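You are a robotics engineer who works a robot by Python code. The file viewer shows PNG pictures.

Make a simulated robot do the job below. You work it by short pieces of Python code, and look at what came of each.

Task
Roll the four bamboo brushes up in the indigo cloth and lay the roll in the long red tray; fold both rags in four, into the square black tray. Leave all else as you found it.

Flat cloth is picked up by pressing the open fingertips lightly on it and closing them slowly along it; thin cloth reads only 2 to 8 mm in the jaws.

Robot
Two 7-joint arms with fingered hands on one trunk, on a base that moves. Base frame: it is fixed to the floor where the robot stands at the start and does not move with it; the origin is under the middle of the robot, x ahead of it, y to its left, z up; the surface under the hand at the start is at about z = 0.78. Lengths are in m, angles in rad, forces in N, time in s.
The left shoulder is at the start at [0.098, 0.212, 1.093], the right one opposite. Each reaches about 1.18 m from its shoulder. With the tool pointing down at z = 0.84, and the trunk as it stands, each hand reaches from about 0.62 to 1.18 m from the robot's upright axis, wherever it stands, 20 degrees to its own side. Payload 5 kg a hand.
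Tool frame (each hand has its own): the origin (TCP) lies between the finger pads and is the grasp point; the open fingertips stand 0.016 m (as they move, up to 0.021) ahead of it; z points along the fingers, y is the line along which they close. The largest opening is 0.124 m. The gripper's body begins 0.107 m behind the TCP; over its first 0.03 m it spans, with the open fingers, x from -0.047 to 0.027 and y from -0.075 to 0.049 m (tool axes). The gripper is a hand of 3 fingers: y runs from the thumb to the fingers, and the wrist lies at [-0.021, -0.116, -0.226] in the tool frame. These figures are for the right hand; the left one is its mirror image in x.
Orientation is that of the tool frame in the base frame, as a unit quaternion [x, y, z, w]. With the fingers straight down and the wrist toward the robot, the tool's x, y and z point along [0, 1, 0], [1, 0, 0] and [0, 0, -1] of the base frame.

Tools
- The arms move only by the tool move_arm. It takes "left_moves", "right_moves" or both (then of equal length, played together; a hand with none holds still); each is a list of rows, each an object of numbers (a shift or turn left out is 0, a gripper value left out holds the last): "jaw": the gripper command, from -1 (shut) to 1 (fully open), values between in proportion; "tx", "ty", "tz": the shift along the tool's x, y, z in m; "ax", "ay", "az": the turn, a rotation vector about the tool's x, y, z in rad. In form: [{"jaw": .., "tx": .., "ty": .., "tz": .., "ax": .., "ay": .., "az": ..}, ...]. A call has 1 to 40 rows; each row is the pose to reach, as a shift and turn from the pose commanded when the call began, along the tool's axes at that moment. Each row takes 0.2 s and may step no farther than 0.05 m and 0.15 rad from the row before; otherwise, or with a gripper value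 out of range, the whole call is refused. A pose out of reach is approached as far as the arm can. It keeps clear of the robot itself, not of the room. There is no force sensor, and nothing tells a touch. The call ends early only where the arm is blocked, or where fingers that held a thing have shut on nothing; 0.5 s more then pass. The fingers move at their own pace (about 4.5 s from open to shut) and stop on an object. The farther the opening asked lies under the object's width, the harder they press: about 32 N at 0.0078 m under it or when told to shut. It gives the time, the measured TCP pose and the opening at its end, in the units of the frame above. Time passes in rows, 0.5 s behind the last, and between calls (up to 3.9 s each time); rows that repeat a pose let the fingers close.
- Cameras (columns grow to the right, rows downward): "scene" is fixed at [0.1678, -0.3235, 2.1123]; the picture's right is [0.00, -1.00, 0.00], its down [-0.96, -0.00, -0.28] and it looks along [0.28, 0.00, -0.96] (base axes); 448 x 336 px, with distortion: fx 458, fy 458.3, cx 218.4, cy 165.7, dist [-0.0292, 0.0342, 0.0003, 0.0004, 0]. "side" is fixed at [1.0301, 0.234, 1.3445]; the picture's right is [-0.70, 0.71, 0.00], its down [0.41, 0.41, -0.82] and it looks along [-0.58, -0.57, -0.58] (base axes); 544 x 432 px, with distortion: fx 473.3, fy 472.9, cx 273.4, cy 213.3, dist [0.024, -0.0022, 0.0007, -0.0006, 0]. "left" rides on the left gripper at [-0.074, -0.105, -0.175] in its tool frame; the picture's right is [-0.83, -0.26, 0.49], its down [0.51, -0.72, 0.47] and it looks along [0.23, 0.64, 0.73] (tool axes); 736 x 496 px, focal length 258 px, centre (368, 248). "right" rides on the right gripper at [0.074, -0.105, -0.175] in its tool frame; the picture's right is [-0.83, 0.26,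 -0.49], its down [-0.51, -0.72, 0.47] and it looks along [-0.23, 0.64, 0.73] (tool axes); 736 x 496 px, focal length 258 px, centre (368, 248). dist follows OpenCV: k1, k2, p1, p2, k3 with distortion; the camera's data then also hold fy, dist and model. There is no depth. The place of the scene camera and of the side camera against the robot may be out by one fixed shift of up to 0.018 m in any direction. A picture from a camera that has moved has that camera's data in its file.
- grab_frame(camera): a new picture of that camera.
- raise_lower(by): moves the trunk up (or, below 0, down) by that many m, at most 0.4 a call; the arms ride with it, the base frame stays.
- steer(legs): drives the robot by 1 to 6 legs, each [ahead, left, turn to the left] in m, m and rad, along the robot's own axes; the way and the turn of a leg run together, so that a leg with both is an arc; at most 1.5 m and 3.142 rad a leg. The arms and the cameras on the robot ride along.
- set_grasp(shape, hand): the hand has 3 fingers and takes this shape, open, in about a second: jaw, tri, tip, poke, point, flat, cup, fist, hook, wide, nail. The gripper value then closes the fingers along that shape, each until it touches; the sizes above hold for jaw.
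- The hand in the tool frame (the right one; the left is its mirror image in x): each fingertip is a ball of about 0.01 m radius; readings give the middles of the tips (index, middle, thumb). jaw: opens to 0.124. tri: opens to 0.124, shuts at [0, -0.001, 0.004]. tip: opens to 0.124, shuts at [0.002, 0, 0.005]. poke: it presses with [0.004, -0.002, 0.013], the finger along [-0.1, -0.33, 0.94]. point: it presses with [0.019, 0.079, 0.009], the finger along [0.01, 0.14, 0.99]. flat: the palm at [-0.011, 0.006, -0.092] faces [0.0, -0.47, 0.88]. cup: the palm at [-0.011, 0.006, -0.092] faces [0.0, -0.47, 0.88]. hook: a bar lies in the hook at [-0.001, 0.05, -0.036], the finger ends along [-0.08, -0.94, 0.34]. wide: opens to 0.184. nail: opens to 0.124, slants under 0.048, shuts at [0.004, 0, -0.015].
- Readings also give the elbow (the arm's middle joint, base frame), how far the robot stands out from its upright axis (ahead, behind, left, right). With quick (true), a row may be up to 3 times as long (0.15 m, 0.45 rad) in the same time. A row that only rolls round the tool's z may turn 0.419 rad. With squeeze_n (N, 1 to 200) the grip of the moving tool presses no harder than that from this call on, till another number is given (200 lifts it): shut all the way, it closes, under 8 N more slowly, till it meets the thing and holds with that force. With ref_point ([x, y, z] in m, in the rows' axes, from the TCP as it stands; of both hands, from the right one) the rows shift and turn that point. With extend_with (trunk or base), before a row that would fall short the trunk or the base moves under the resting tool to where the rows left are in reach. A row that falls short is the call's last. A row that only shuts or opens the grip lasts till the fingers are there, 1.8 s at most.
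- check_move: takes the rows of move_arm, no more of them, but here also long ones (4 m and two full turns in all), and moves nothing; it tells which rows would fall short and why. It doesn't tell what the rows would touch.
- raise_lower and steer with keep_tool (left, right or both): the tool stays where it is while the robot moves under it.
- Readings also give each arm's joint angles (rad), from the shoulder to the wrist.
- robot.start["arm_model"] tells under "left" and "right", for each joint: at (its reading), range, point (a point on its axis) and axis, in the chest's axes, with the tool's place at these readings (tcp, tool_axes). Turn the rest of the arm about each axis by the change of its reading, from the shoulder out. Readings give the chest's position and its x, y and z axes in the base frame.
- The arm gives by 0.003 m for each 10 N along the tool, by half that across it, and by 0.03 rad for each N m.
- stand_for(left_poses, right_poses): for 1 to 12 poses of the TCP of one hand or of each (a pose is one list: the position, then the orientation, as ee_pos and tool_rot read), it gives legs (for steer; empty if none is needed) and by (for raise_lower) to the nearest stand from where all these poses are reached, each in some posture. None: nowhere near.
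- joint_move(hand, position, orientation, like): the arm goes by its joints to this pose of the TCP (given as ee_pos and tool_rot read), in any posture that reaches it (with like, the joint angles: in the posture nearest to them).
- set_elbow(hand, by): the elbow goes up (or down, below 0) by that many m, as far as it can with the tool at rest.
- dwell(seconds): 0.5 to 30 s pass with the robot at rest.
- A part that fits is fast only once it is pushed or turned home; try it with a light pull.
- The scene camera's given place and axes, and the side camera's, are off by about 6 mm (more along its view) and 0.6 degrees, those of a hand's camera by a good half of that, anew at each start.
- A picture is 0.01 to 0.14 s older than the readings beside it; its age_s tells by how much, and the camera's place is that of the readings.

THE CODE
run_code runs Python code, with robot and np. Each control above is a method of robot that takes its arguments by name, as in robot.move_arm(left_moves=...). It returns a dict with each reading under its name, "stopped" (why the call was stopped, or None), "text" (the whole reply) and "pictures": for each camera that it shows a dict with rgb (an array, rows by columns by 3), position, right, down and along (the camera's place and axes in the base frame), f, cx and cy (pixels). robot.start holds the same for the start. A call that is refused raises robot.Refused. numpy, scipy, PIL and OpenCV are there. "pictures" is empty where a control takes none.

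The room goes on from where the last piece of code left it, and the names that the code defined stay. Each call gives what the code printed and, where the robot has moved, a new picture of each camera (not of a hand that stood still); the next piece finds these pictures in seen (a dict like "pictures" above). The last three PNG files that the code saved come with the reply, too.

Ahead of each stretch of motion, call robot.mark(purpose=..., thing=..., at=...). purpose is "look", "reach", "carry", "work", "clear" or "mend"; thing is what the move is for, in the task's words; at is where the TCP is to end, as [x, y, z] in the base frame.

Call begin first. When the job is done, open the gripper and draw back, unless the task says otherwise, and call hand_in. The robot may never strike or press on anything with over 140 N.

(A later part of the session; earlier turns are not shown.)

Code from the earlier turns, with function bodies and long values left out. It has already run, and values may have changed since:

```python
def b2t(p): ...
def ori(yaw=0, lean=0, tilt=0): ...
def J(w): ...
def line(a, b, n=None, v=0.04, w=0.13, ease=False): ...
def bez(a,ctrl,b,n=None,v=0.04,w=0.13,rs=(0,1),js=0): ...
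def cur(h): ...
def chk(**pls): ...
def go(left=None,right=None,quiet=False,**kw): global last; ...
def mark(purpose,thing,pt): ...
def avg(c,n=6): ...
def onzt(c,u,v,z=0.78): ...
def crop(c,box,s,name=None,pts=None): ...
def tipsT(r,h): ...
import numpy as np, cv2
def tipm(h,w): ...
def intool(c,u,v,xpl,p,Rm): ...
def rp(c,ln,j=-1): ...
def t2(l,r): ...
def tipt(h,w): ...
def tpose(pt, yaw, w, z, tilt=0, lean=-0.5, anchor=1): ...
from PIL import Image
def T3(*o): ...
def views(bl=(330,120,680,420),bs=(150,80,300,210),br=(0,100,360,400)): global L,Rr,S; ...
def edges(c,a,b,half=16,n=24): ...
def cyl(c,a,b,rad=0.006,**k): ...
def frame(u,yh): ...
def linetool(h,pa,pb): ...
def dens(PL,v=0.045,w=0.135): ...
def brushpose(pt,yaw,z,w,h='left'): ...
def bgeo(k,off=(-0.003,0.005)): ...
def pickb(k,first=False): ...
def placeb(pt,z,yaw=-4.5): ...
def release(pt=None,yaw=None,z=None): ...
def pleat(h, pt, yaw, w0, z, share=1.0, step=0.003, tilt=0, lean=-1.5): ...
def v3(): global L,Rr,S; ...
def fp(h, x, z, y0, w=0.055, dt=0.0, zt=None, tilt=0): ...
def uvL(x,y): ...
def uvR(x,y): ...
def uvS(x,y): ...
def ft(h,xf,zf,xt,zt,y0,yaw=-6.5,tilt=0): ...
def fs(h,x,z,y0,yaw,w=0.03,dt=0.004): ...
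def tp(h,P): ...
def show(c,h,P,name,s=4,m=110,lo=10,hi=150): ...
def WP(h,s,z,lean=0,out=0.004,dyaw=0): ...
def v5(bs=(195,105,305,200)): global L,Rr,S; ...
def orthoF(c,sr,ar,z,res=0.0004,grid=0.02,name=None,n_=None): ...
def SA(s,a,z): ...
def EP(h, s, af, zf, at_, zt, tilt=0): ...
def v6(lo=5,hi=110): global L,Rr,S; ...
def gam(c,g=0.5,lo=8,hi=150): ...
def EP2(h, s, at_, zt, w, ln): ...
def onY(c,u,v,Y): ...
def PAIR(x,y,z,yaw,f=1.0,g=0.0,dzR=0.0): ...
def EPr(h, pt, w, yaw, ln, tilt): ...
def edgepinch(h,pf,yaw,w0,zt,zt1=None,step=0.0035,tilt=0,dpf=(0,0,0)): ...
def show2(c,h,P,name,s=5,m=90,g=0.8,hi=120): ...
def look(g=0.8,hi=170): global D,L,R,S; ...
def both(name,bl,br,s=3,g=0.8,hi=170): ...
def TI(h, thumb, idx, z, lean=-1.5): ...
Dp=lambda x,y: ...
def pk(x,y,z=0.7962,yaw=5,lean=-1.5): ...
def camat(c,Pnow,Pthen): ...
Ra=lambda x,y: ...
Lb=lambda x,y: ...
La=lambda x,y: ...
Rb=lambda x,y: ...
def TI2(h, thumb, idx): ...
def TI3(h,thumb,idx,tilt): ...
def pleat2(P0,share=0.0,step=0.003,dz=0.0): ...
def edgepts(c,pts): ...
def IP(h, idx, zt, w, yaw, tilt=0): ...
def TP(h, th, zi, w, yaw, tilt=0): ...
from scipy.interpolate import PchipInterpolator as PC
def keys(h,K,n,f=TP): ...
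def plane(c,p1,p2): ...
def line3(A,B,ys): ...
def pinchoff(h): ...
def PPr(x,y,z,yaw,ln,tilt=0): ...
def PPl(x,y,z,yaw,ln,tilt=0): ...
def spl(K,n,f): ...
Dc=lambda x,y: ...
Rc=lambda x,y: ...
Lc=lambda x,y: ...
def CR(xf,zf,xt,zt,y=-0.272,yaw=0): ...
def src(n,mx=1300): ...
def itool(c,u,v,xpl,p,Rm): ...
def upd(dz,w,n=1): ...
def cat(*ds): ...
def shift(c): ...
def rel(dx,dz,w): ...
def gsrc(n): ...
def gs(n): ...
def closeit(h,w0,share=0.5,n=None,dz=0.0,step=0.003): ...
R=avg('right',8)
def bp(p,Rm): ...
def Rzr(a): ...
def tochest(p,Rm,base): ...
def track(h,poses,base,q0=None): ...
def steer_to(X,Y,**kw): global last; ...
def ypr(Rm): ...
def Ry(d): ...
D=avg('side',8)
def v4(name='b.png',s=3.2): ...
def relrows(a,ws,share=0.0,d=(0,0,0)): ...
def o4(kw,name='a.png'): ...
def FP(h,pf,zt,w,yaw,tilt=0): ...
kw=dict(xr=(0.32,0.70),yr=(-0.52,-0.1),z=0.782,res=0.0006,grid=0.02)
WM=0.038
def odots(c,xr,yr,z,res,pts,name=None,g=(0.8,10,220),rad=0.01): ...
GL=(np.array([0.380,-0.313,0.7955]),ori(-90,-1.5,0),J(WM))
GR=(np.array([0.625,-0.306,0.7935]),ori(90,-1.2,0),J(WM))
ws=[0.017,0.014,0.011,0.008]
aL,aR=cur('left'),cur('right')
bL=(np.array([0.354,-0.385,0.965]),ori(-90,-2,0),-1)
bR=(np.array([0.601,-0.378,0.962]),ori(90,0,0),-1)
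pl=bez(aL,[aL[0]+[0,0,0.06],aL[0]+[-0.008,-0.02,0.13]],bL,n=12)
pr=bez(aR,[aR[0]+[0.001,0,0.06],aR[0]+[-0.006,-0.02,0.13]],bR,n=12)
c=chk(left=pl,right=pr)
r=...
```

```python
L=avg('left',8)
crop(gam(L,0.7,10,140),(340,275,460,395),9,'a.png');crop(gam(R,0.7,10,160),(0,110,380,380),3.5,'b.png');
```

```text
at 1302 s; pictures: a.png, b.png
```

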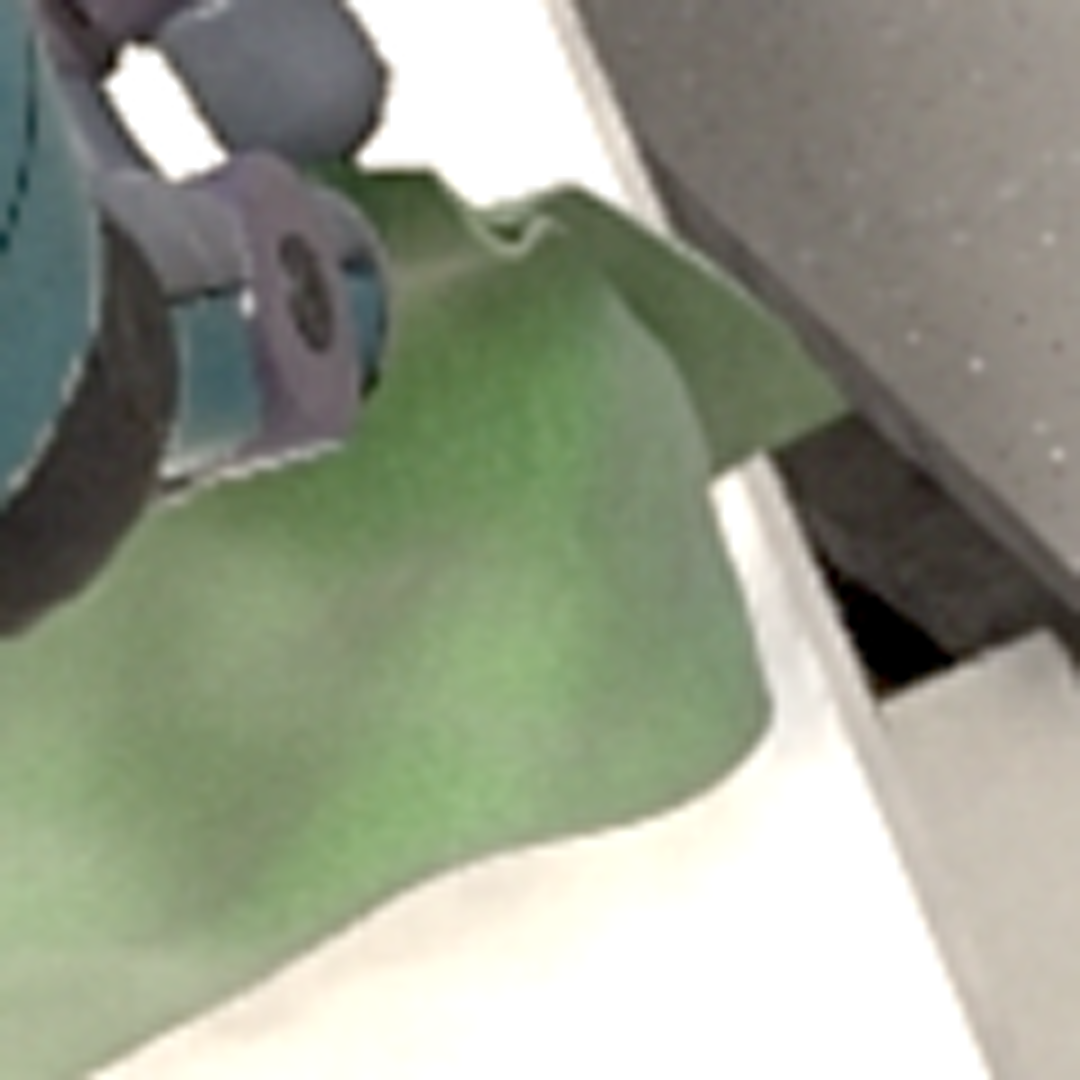

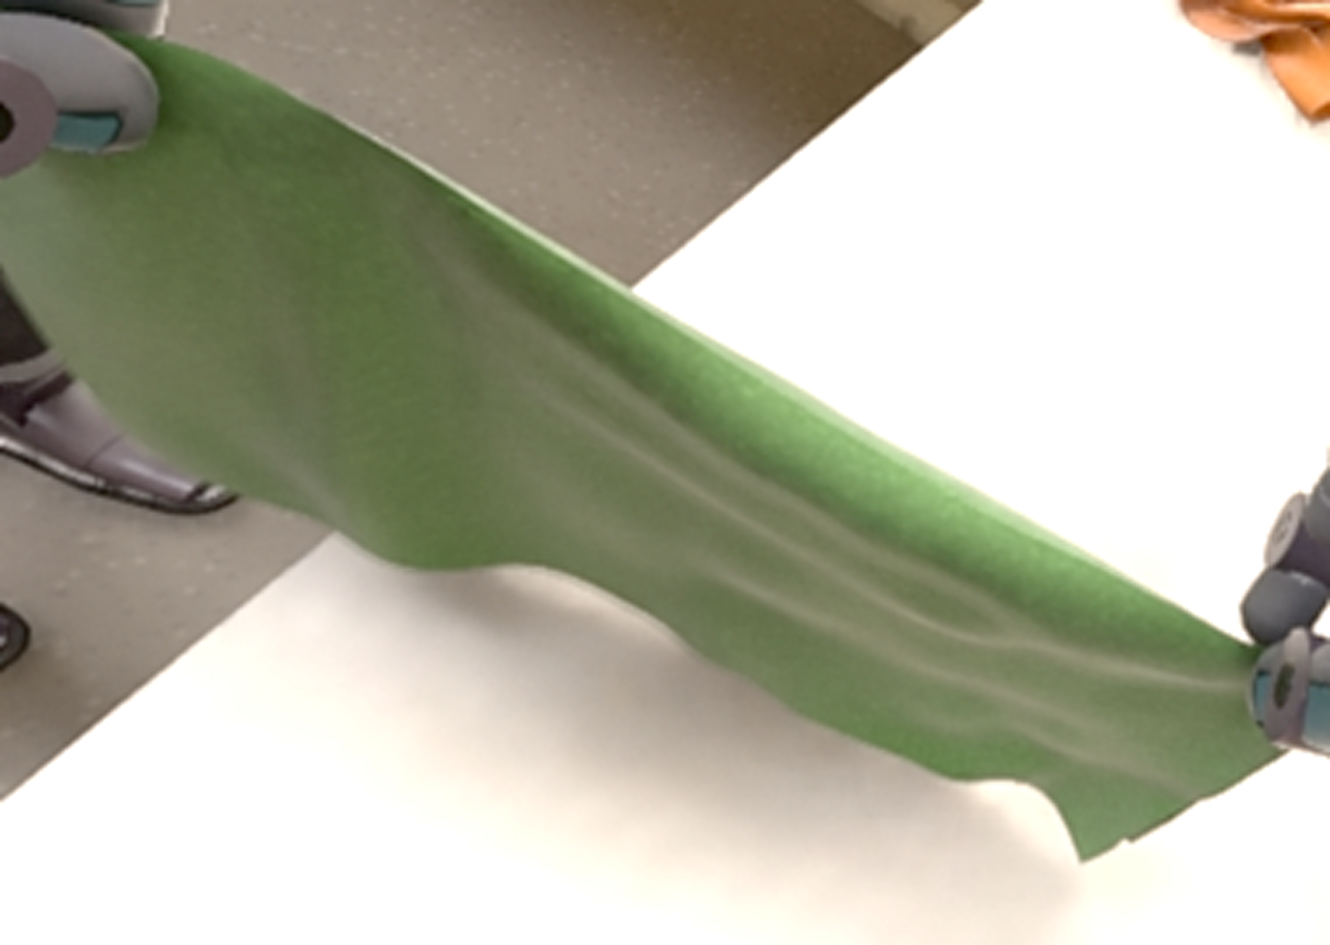

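```python
K=[(-0.384,0.952),(-0.376,0.934),(-0.360,0.917),(-0.338,0.901),(-0.314,0.884),(-0.290,0.866),(-0.268,0.847),(-0.250,0.830),(-0.236,0.817),(-0.227,0.810),(-0.223,0.807)]
pl=[];pr=[]
for i,(y,z) in enumerate(K):
    u=np.clip((i-1)/8,0,1);dx=-0.004*min(1,i/3)
    pl.append((np.array([0.354+dx,y,z+0.002]),ori(-90,-2-24*u,0),-1));pr.append((np.array([0.602+dx,y+0.007,z]),ori(90,26*u,0),-1))
c=chk(left=pl,right=pr)
if 'every row' in c['text']:
    mark('work','green rag, first fold',pr[-1][0])
    r=go(left=pl,right=pr);look();kw=dict(xr=(0.29,0.67),yr=(-0.48,-0.12),z=0.784,res=0.0006,grid=0.02);o4(kw)
    crop(gam(L,0.7,10,140),(300,170,480,350),6,'b.png')
```

```text
CHECK every row is in reach
left fingertips at the last pose, as now bent (base frame): [[0.219, -0.353, 0.81], [0.242, -0.359, 0.81], [0.233, -0.338, 0.804]]
right fingertips at the last pose, as now bent (base frame): [[0.455, -0.427, 0.798], [0.478, -0.44, 0.802], [0.457, -0.443, 0.808]]
t 1309.4 left at [ 0.3501 -0.2235  0.8084] err mm [ 0.1 -0.5 -0.6] rot [ 0.002  0.002 -0.003] w 0.006 tips [[-0.0081, 0.0128, 0.004], [0.0155, 0.0075, 0.0031], [-0.0011, -0.0081, 0.0025]]
t 1309.4 right at [ 0.5975 -0.2165  0.8074] err mm [-0.5 -0.5  0.4] rot [ 0.002 -0.005  0.005] w 0.0025 tips [[0.0098, 0.011, 0.005], [-0.0162, 0.0069, 0.0016], [0.0011, -0.0065, 0.0026]]
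at 1309 s; pictures: scene, right, left, side, a.png, b.png
```

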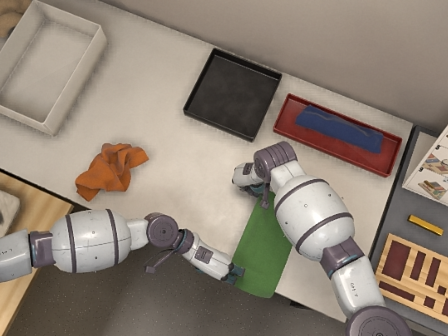

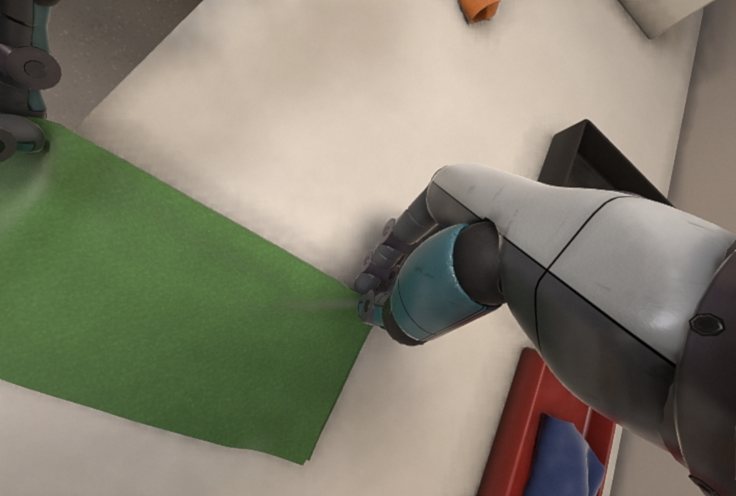

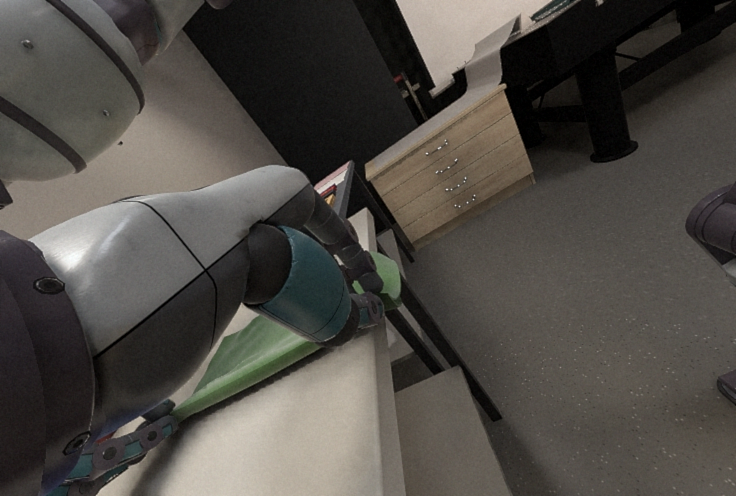

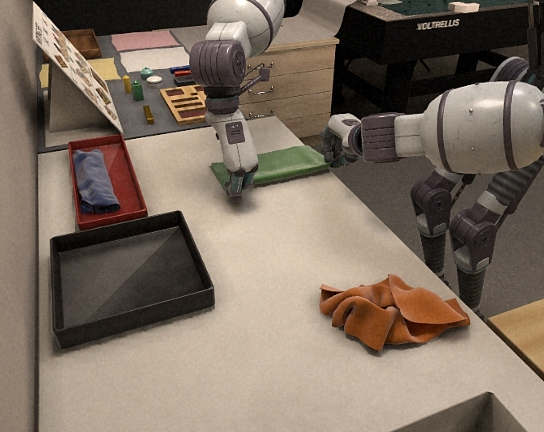

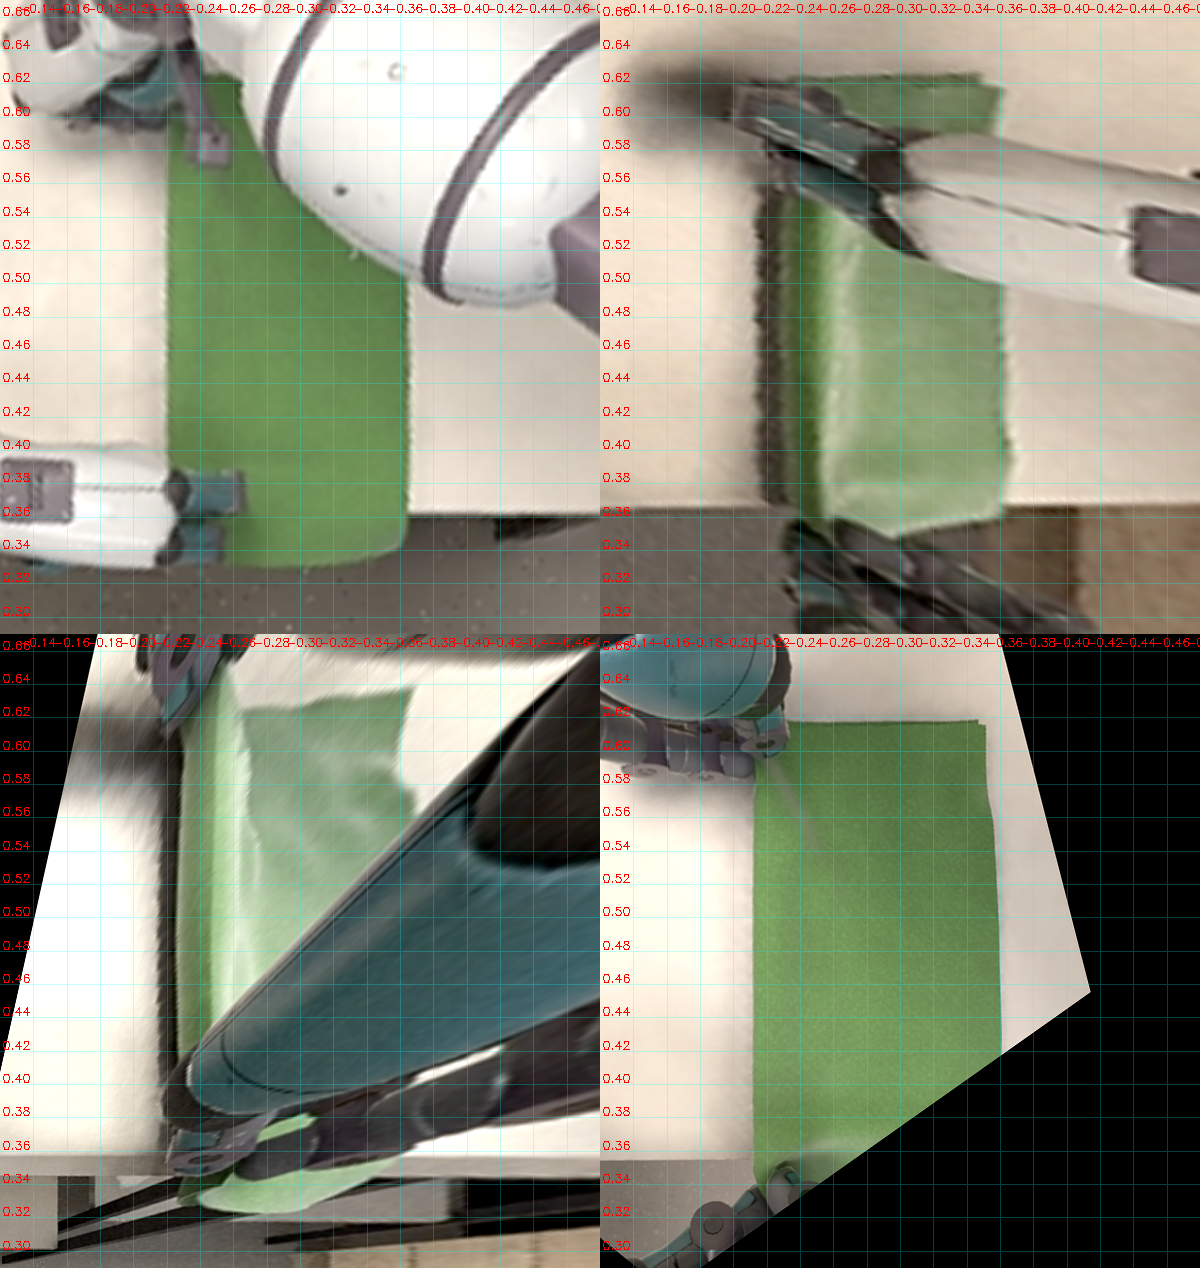

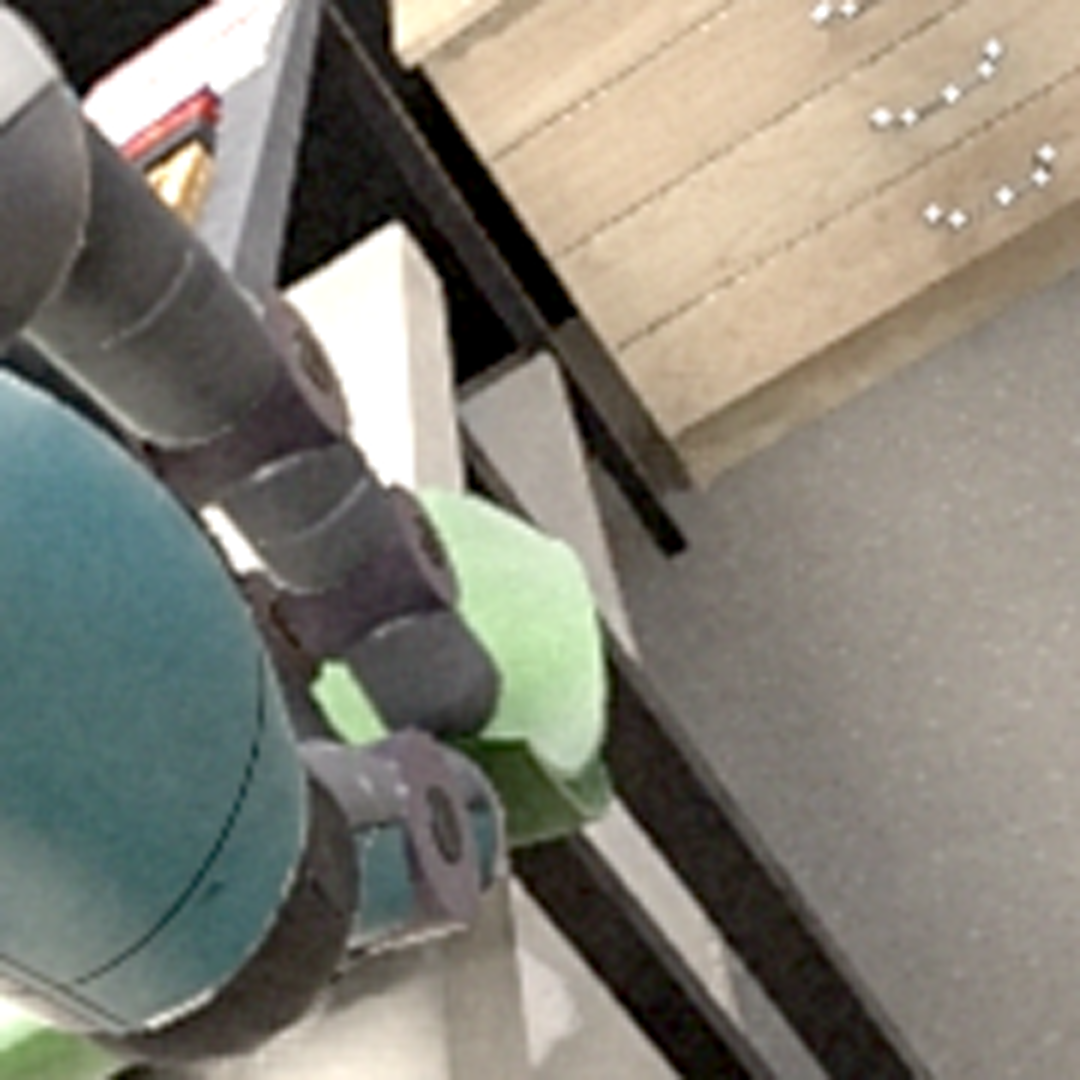

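```python
aL,aR=cur('left'),cur('right')
ws=[0.013,0.018,0.023,0.028,0.033,0.037]
pl=[];pr=[]
for i,w in enumerate(ws):
    u=(i+1)/len(ws)
    pl.append((aL[0]+[0,w/2,0.001*u],ori(-90,-26+14*u,0),J(w)));pr.append((aR[0]+[0,w/2,0.002*u],ori(90,26-14*u,0),J(w)))
mark('clear','green rag',pr[-1][0]+[0,0,0.05])
pl+=[(pl[-1][0]+[0,0.002,0.010],pl[-1][1],pl[-1][2]),(pl[-1][0]+[0,0.004,0.028],pl[-1][1],pl[-1][2])]
pr+=[(pr[-1][0]+[0,0.002,0.010],pr[-1][1],pr[-1][2]),(pr[-1][0]+[0,0.002,0.028],pr[-1][1],pr[-1][2])]
r=go(left=pl,right=pr,quiet=True)
def FQ(h,pf,w,yaw,lean,tilt):
    # midpoint of index and middle tip centres at pf
    t=tipm(h,w);Rm=ori(yaw,lean,tilt);return (np.array(pf,float)-Rm@((t[0]+t[1])/2),Rm,J(w))
HL=FQ('left',(0.368,-0.215,0.835),0.06,-16,-32,8);HR=FQ('right',(0.368,-0.352,0.835),0.06,16,-32,-8)
print(HL[0],tp('left',HL),HR[0],tp('right',HR))
pl=bez(cur('left'),[(0.345,-0.19,0.87),(0.325,-0.19,0.85)],HL,n=21);pr=bez(cur('right'),[(0.57,-0.24,0.90),(0.42,-0.37,0.90),(0.335,-0.36,0.86)],HR,n=21)
c=chk(left=pl,right=pr)
def campos(h,P): return P[0]+P[1]@np.array([0.074*(1 if h=='right' else -1),-0.105,-0.175])
print([round(np.linalg.norm(campos('left',a)-campos('right',b)),3) for a,b in zip(pl,pr)])
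```

```text
[ 0.332  -0.2077  0.8186] [[ 0.3634 -0.2267  0.8364]
 [ 0.3726 -0.2033  0.8336]
 [ 0.3002 -0.1991  0.7939]] [ 0.332  -0.3593  0.8186] [[ 0.3634 -0.3403  0.8364]
 [ 0.3726 -0.3637  0.8336]
 [ 0.3002 -0.3679  0.7939]]
CHECK every row is in reach
left fingertips at the last pose, as now bent (base frame): [[0.234, -0.347, 0.83], [0.251, -0.329, 0.827], [0.203, -0.309, 0.8]]
right fingertips at the last pose, as now bent (base frame): [[0.186, -0.457, 0.83], [0.185, -0.481, 0.827], [0.138, -0.459, 0.8]]
[np.float64(0.325), np.float64(0.327), np.float64(0.329), np.float64(0.331), np.float64(0.331), np.float64(0.331), np.float64(0.33), np.float64(0.327), np.float64(0.322), np.float64(0.315), np.float64(0.305), np.float64(0.294), np.float64(0.281), np.float64(0.266), np.float64(0.251), np.float64(0.234), np.float64(0.218), np.float64(0.202), np.float64(0.186), np.float64(0.172), np.float64(0.16)]
at 1312 s; pictures: scene, right, left, side
```

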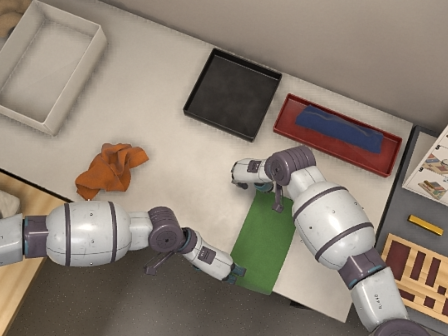

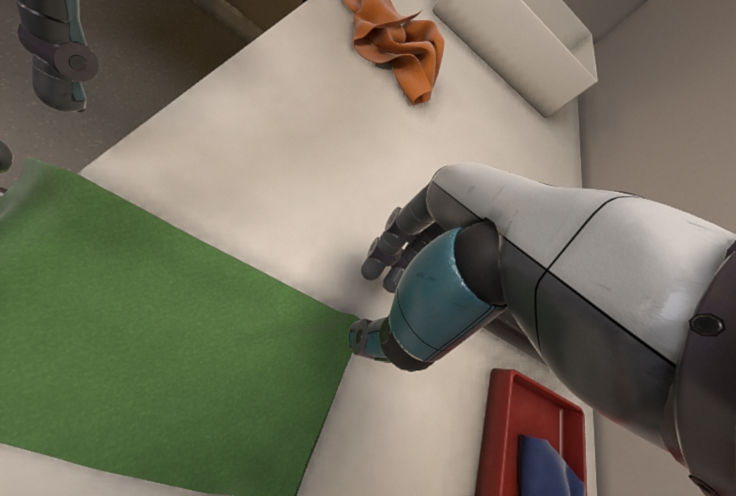

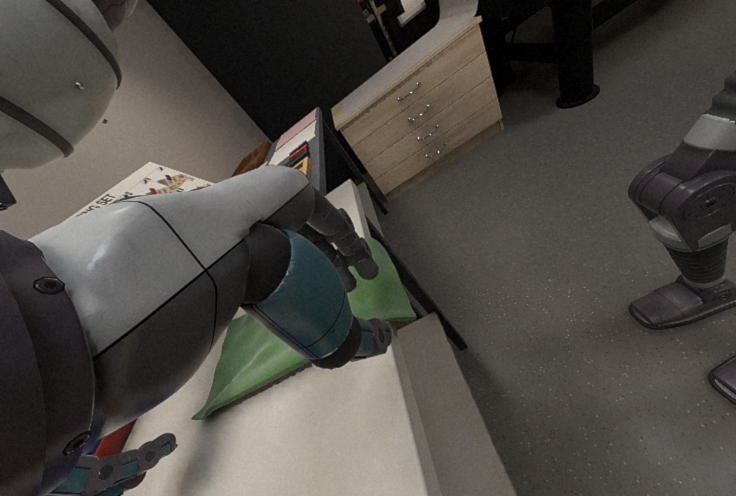

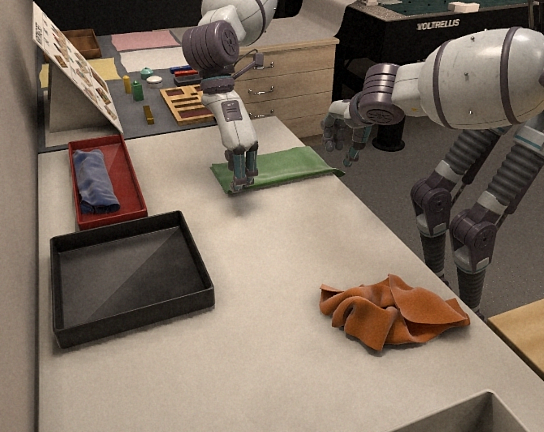

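```python
print('min thumb z over the table',[ (round(tp('right',a)[2][0],3),round(tp('right',a)[2][2],3)) for a in pr[-8:]])
mark('reach','green rag, overhanging end',HR[0])
r=go(left=pl,right=pr);look()
v4('b.png')
kw=dict(xr=(0.29,0.67),yr=(-0.48,-0.12),z=0.784,res=0.0006,grid=0.02);o4(kw)
```

```text
min thumb z over the table [(np.float64(0.384), np.float64(0.858)), (np.float64(0.366), np.float64(0.851)), (np.float64(0.349), np.float64(0.844)), (np.float64(0.333), np.float64(0.836)), (np.float64(0.32), np.float64(0.826)), (np.float64(0.31), np.float64(0.815)), (np.float64(0.303), np.float64(0.804)), (np.float64(0.3), np.float64(0.794))]
t 1316.8 left at [ 0.3311 -0.2077  0.8182] err mm [-0.9  0.  -0.4] rot [ 0.001  0.004 -0.002] w 0.0582 tips [[-0.0093, 0.0391, 0.0051], [0.0156, 0.0401, 0.0049], [-0.0002, -0.0406, 0.0025]]
t 1316.8 right at [ 0.3315 -0.3595  0.8182] err mm [-0.5 -0.2 -0.4] rot [-0.001  0.001  0.004] w 0.0584 tips [[0.009, 0.0395, 0.0052], [-0.016, 0.0399, 0.0044], [-0.0002, -0.04, 0.004]]
at 1317 s; pictures: scene, right, left, side, b.png, a.png
```

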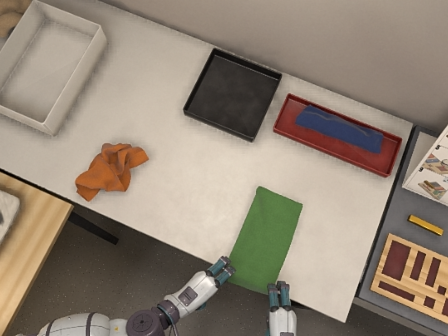

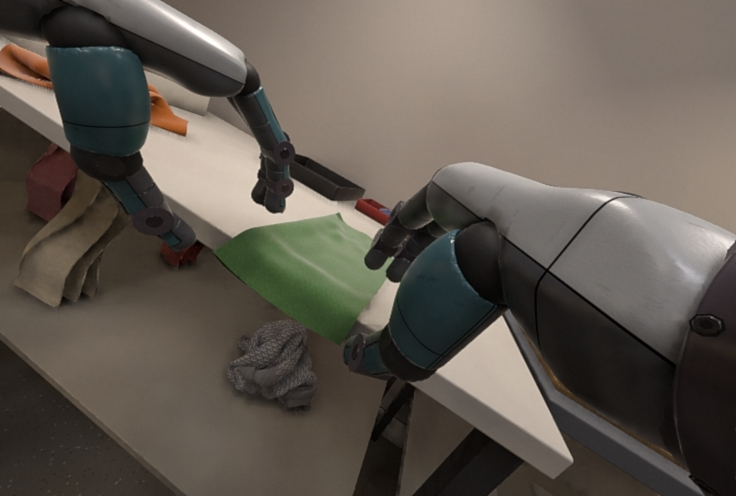

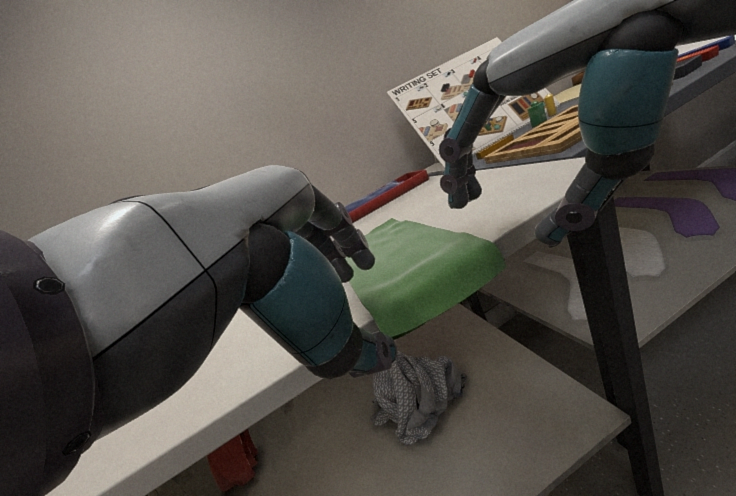

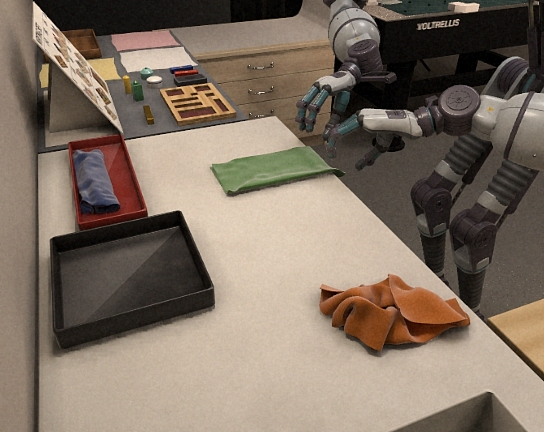

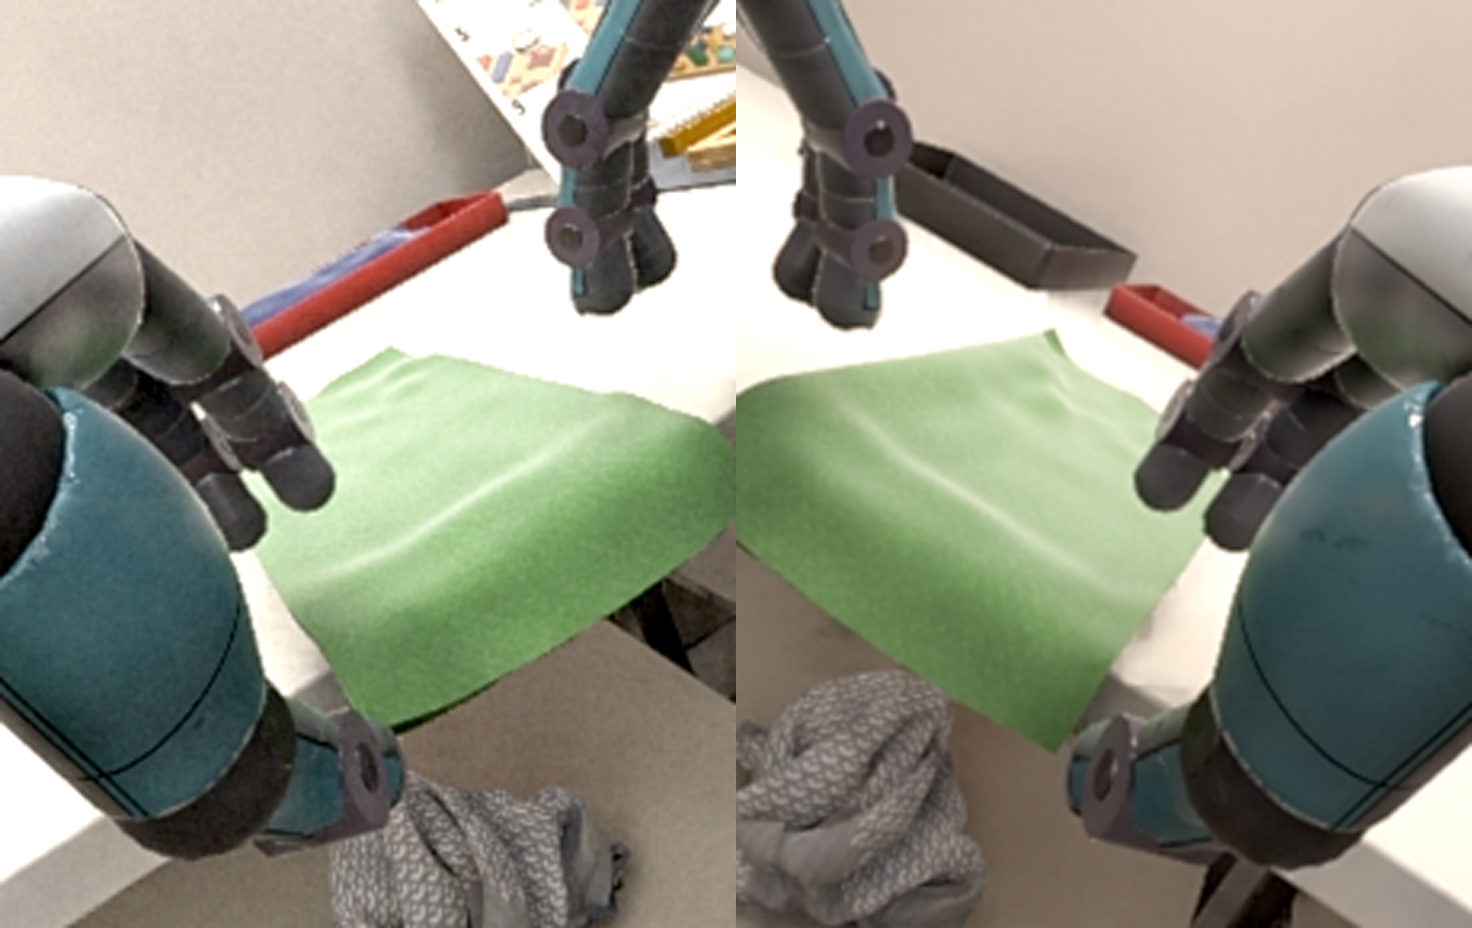

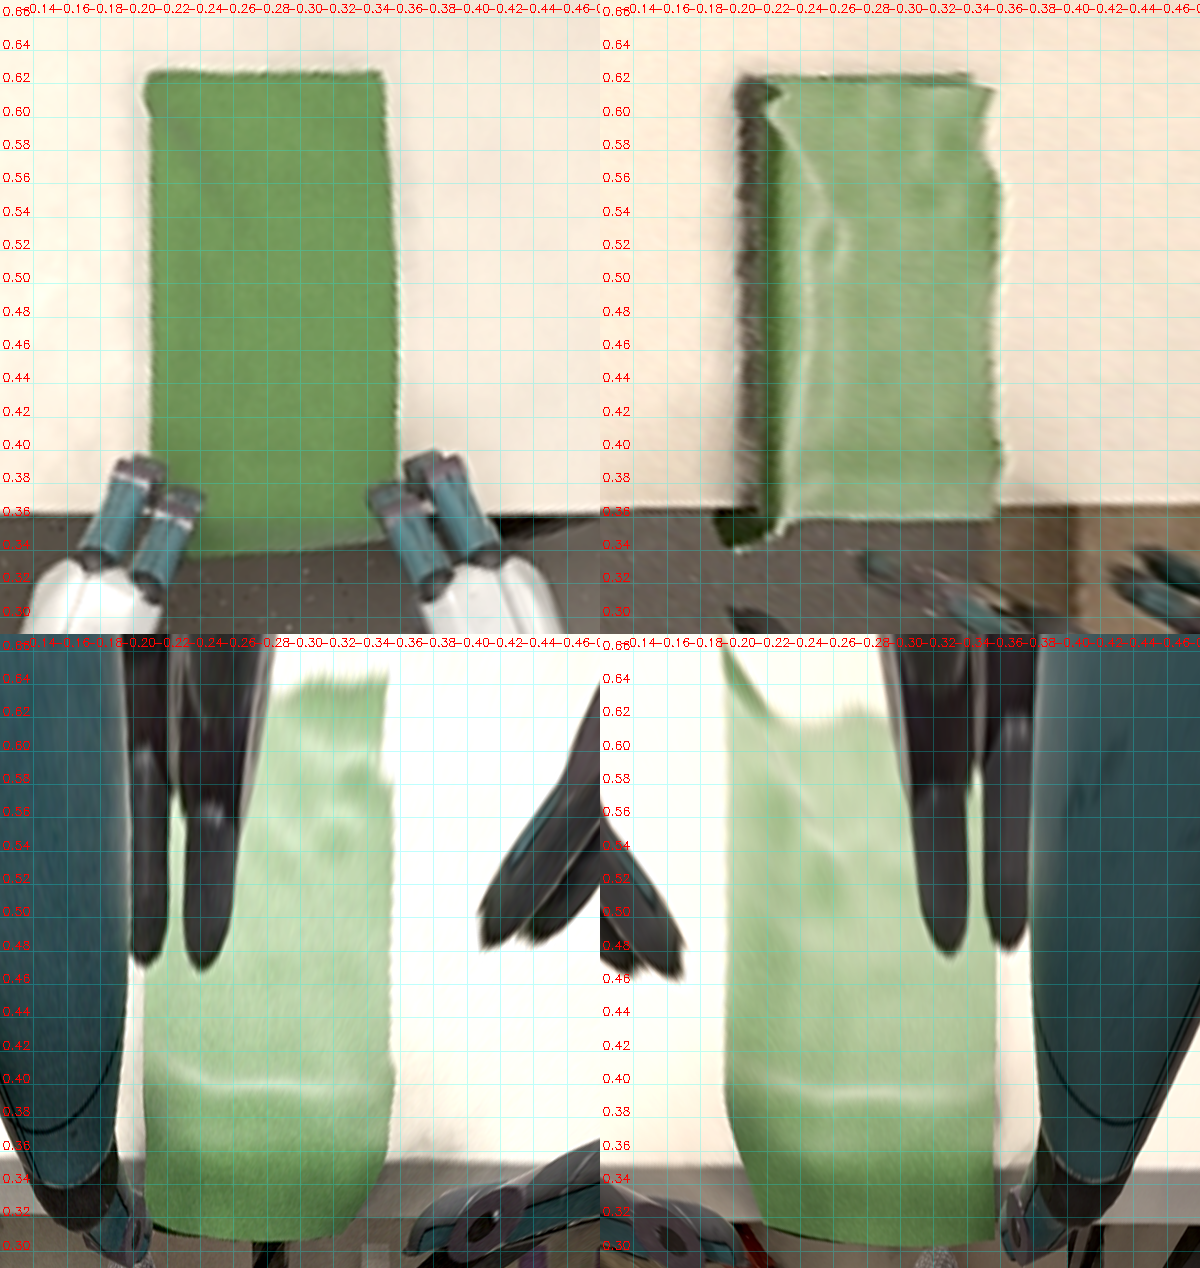

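```python
L=avg('left',6);R=avg('right',6)
a=crop(gam(L,0.7,10,150),(350,200,520,350),6);b=crop(gam(R,0.7,10,190),(205,200,395,350),6)
Image.fromarray(a).save('a.png');Image.fromarray(b).save('b.png')
crop(gam(D,0.7,10,200),(270,135,355,190),14,'c.png');
```

```text
at 1317 s; pictures: a.png, b.png, c.png
```

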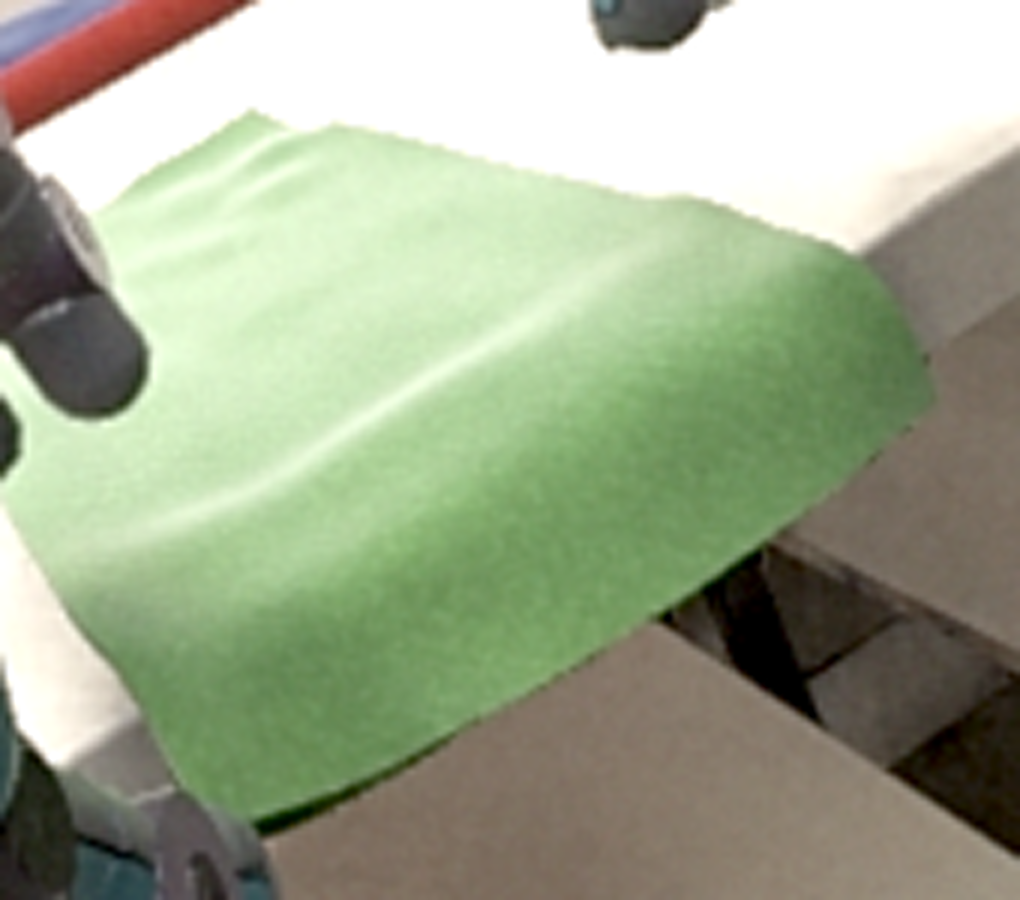

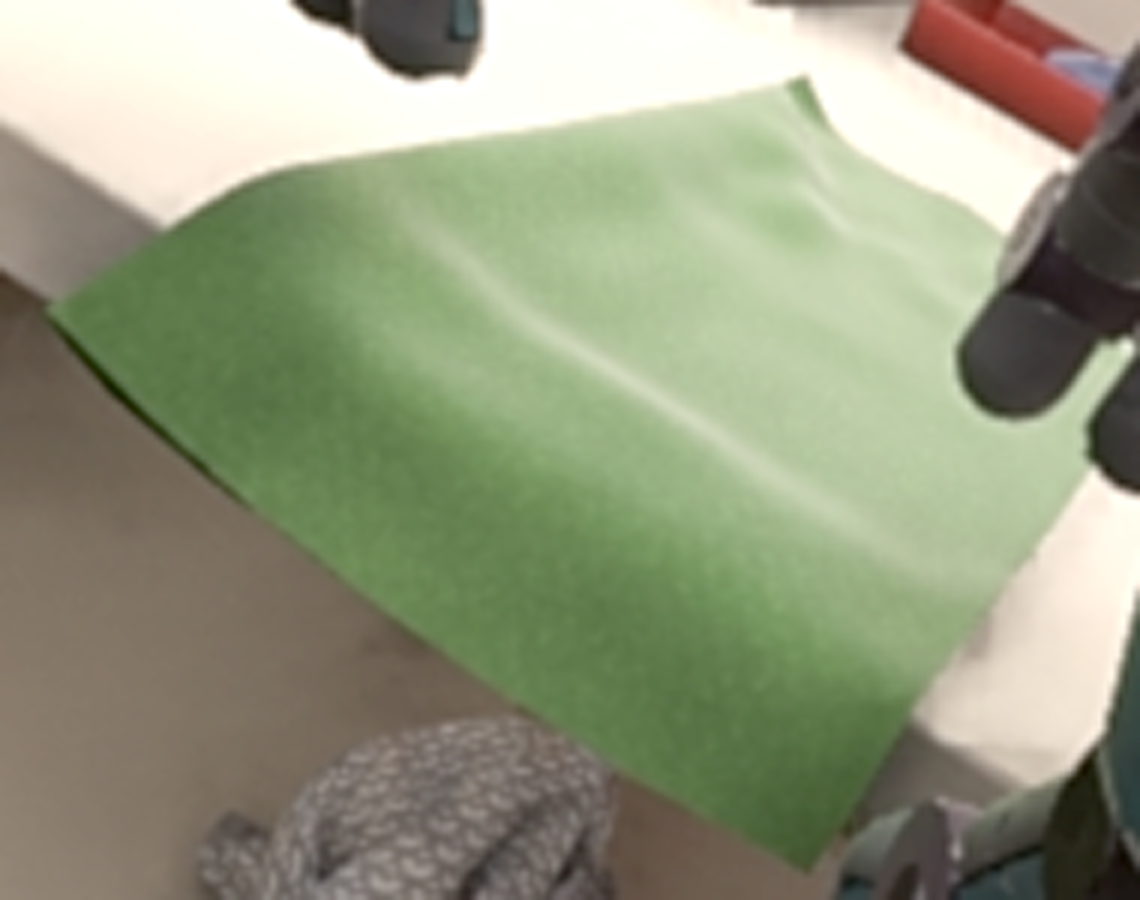

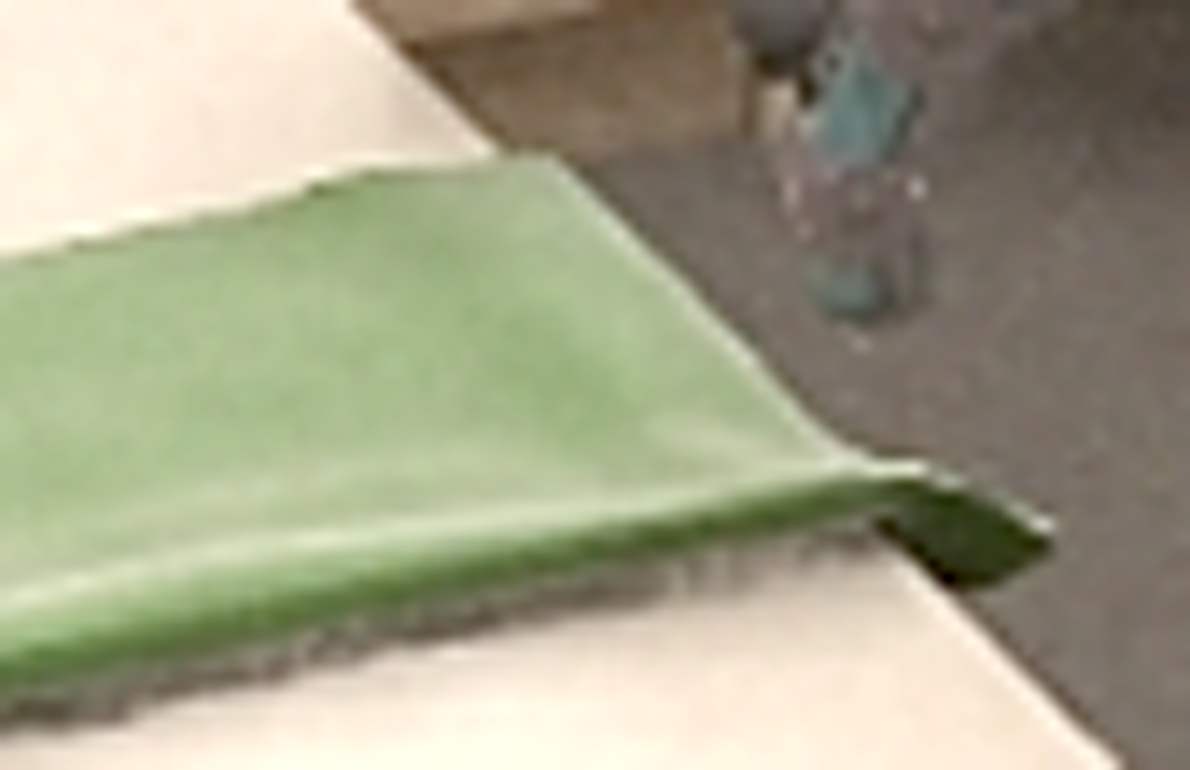

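```python
print('B',T3((L,350+935/6,200+402/6),(R,205+808/6,200+873/6)))
print('F',T3((R,205+50/6,200+312/6),(D,270+1055/14+2,135+535/14)),T3((R,205+50/6,200+312/6),(L,350+245/6,200+830/6)))
print('edge L',onzt(L,350+858/6,200+255/6,0.782),onzt(L,350+70/6,200+762/6,0.782),'edge R',onzt(R,205+165/6,200+228/6,0.779),onzt(R,205+1010/6,200+785/6,0.779))
print('edge bottom',T3((L,350+1019/6,200+290/6),(L,350+1019/6,200+290/6)) if 0 else '')
for c,(u,v) in((L,(350+1019/6,200+290/6)),(R,(205+0/6,200+272/6))):
    o=b2t(c['position']);p=onzt(c,u,v,0.7);s=(0.356-o[0])/(p[0]-o[0]);print('slab underside z',o+(p-o)*s)
```

```text
B (array([ 0.3516, -0.3549,  0.7497]), [0.0011, 0.0011])
F (array([ 0.3272, -0.2091,  0.7747]), [0.0008, 0.0008]) (array([ 0.3263, -0.2108,  0.7761]), [0.0, 0.0])
edge L [ 0.3554 -0.3526  0.782 ] [ 0.3569 -0.1937  0.782 ] edge R [ 0.3592 -0.2002  0.779 ] [ 0.3576 -0.3752  0.779 ]
edge bottom 
slab underside z [ 0.356  -0.3807  0.7575]
slab underside z [ 0.356  -0.174   0.7547]
at 1317 s; pictures: none, as the robot has not moved
```

```python
def scoop(h,K,n,yaw,tilt):
    # K rows: t, thumbX, thumbY, thumbZ, w, lean
    K=np.array(K,float);s=PC(K[:,0],K[:,1:])
    return [EPr(h,v[:3],v[3],yaw,v[4],tilt) for v in s(np.linspace(K[0,0],K[-1,0],n+1)[1:])]
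t0=tp('left',cur('left'))[2];print(t0)
K1=[(0,*t0,0.06,-32),(3,0.311,-0.215,0.762,0.07,-39),(5,0.325,-0.223,0.746,0.07,-42),(7,0.340,-0.226,0.744,0.068,-42)]
pl=scoop('left',K1,7,-16,8)
c=chk(left=pl)
if 'every row' in c['text']:
    mark('reach','green rag, folded corner',pl[-1][0])
    r=go(left=pl);print(tipsT(r,'left'));look();v4()
```

```text
[ 0.3002 -0.1991  0.7939]
CHECK every row is in reach
left fingertips at the last pose, as now bent (base frame): [[0.263, -0.39, 0.8], [0.281, -0.373, 0.798], [0.223, -0.345, 0.747]]
t 1318.6 left at [ 0.3696 -0.2341  0.7759] err mm [-0.5  0.  -0.7] rot [0.002 0.004 0.003] w 0.0677 tips [[-0.0086, 0.0429, 0.0056], [0.0161, 0.043, 0.004], [0.0005, -0.0451, 0.0028]]
[[ 0.4007 -0.2526  0.8012]
 [ 0.4087 -0.2292  0.7999]
 [ 0.3391 -0.2253  0.7438]]
at 1319 s; pictures: scene, left, side, b.png
```

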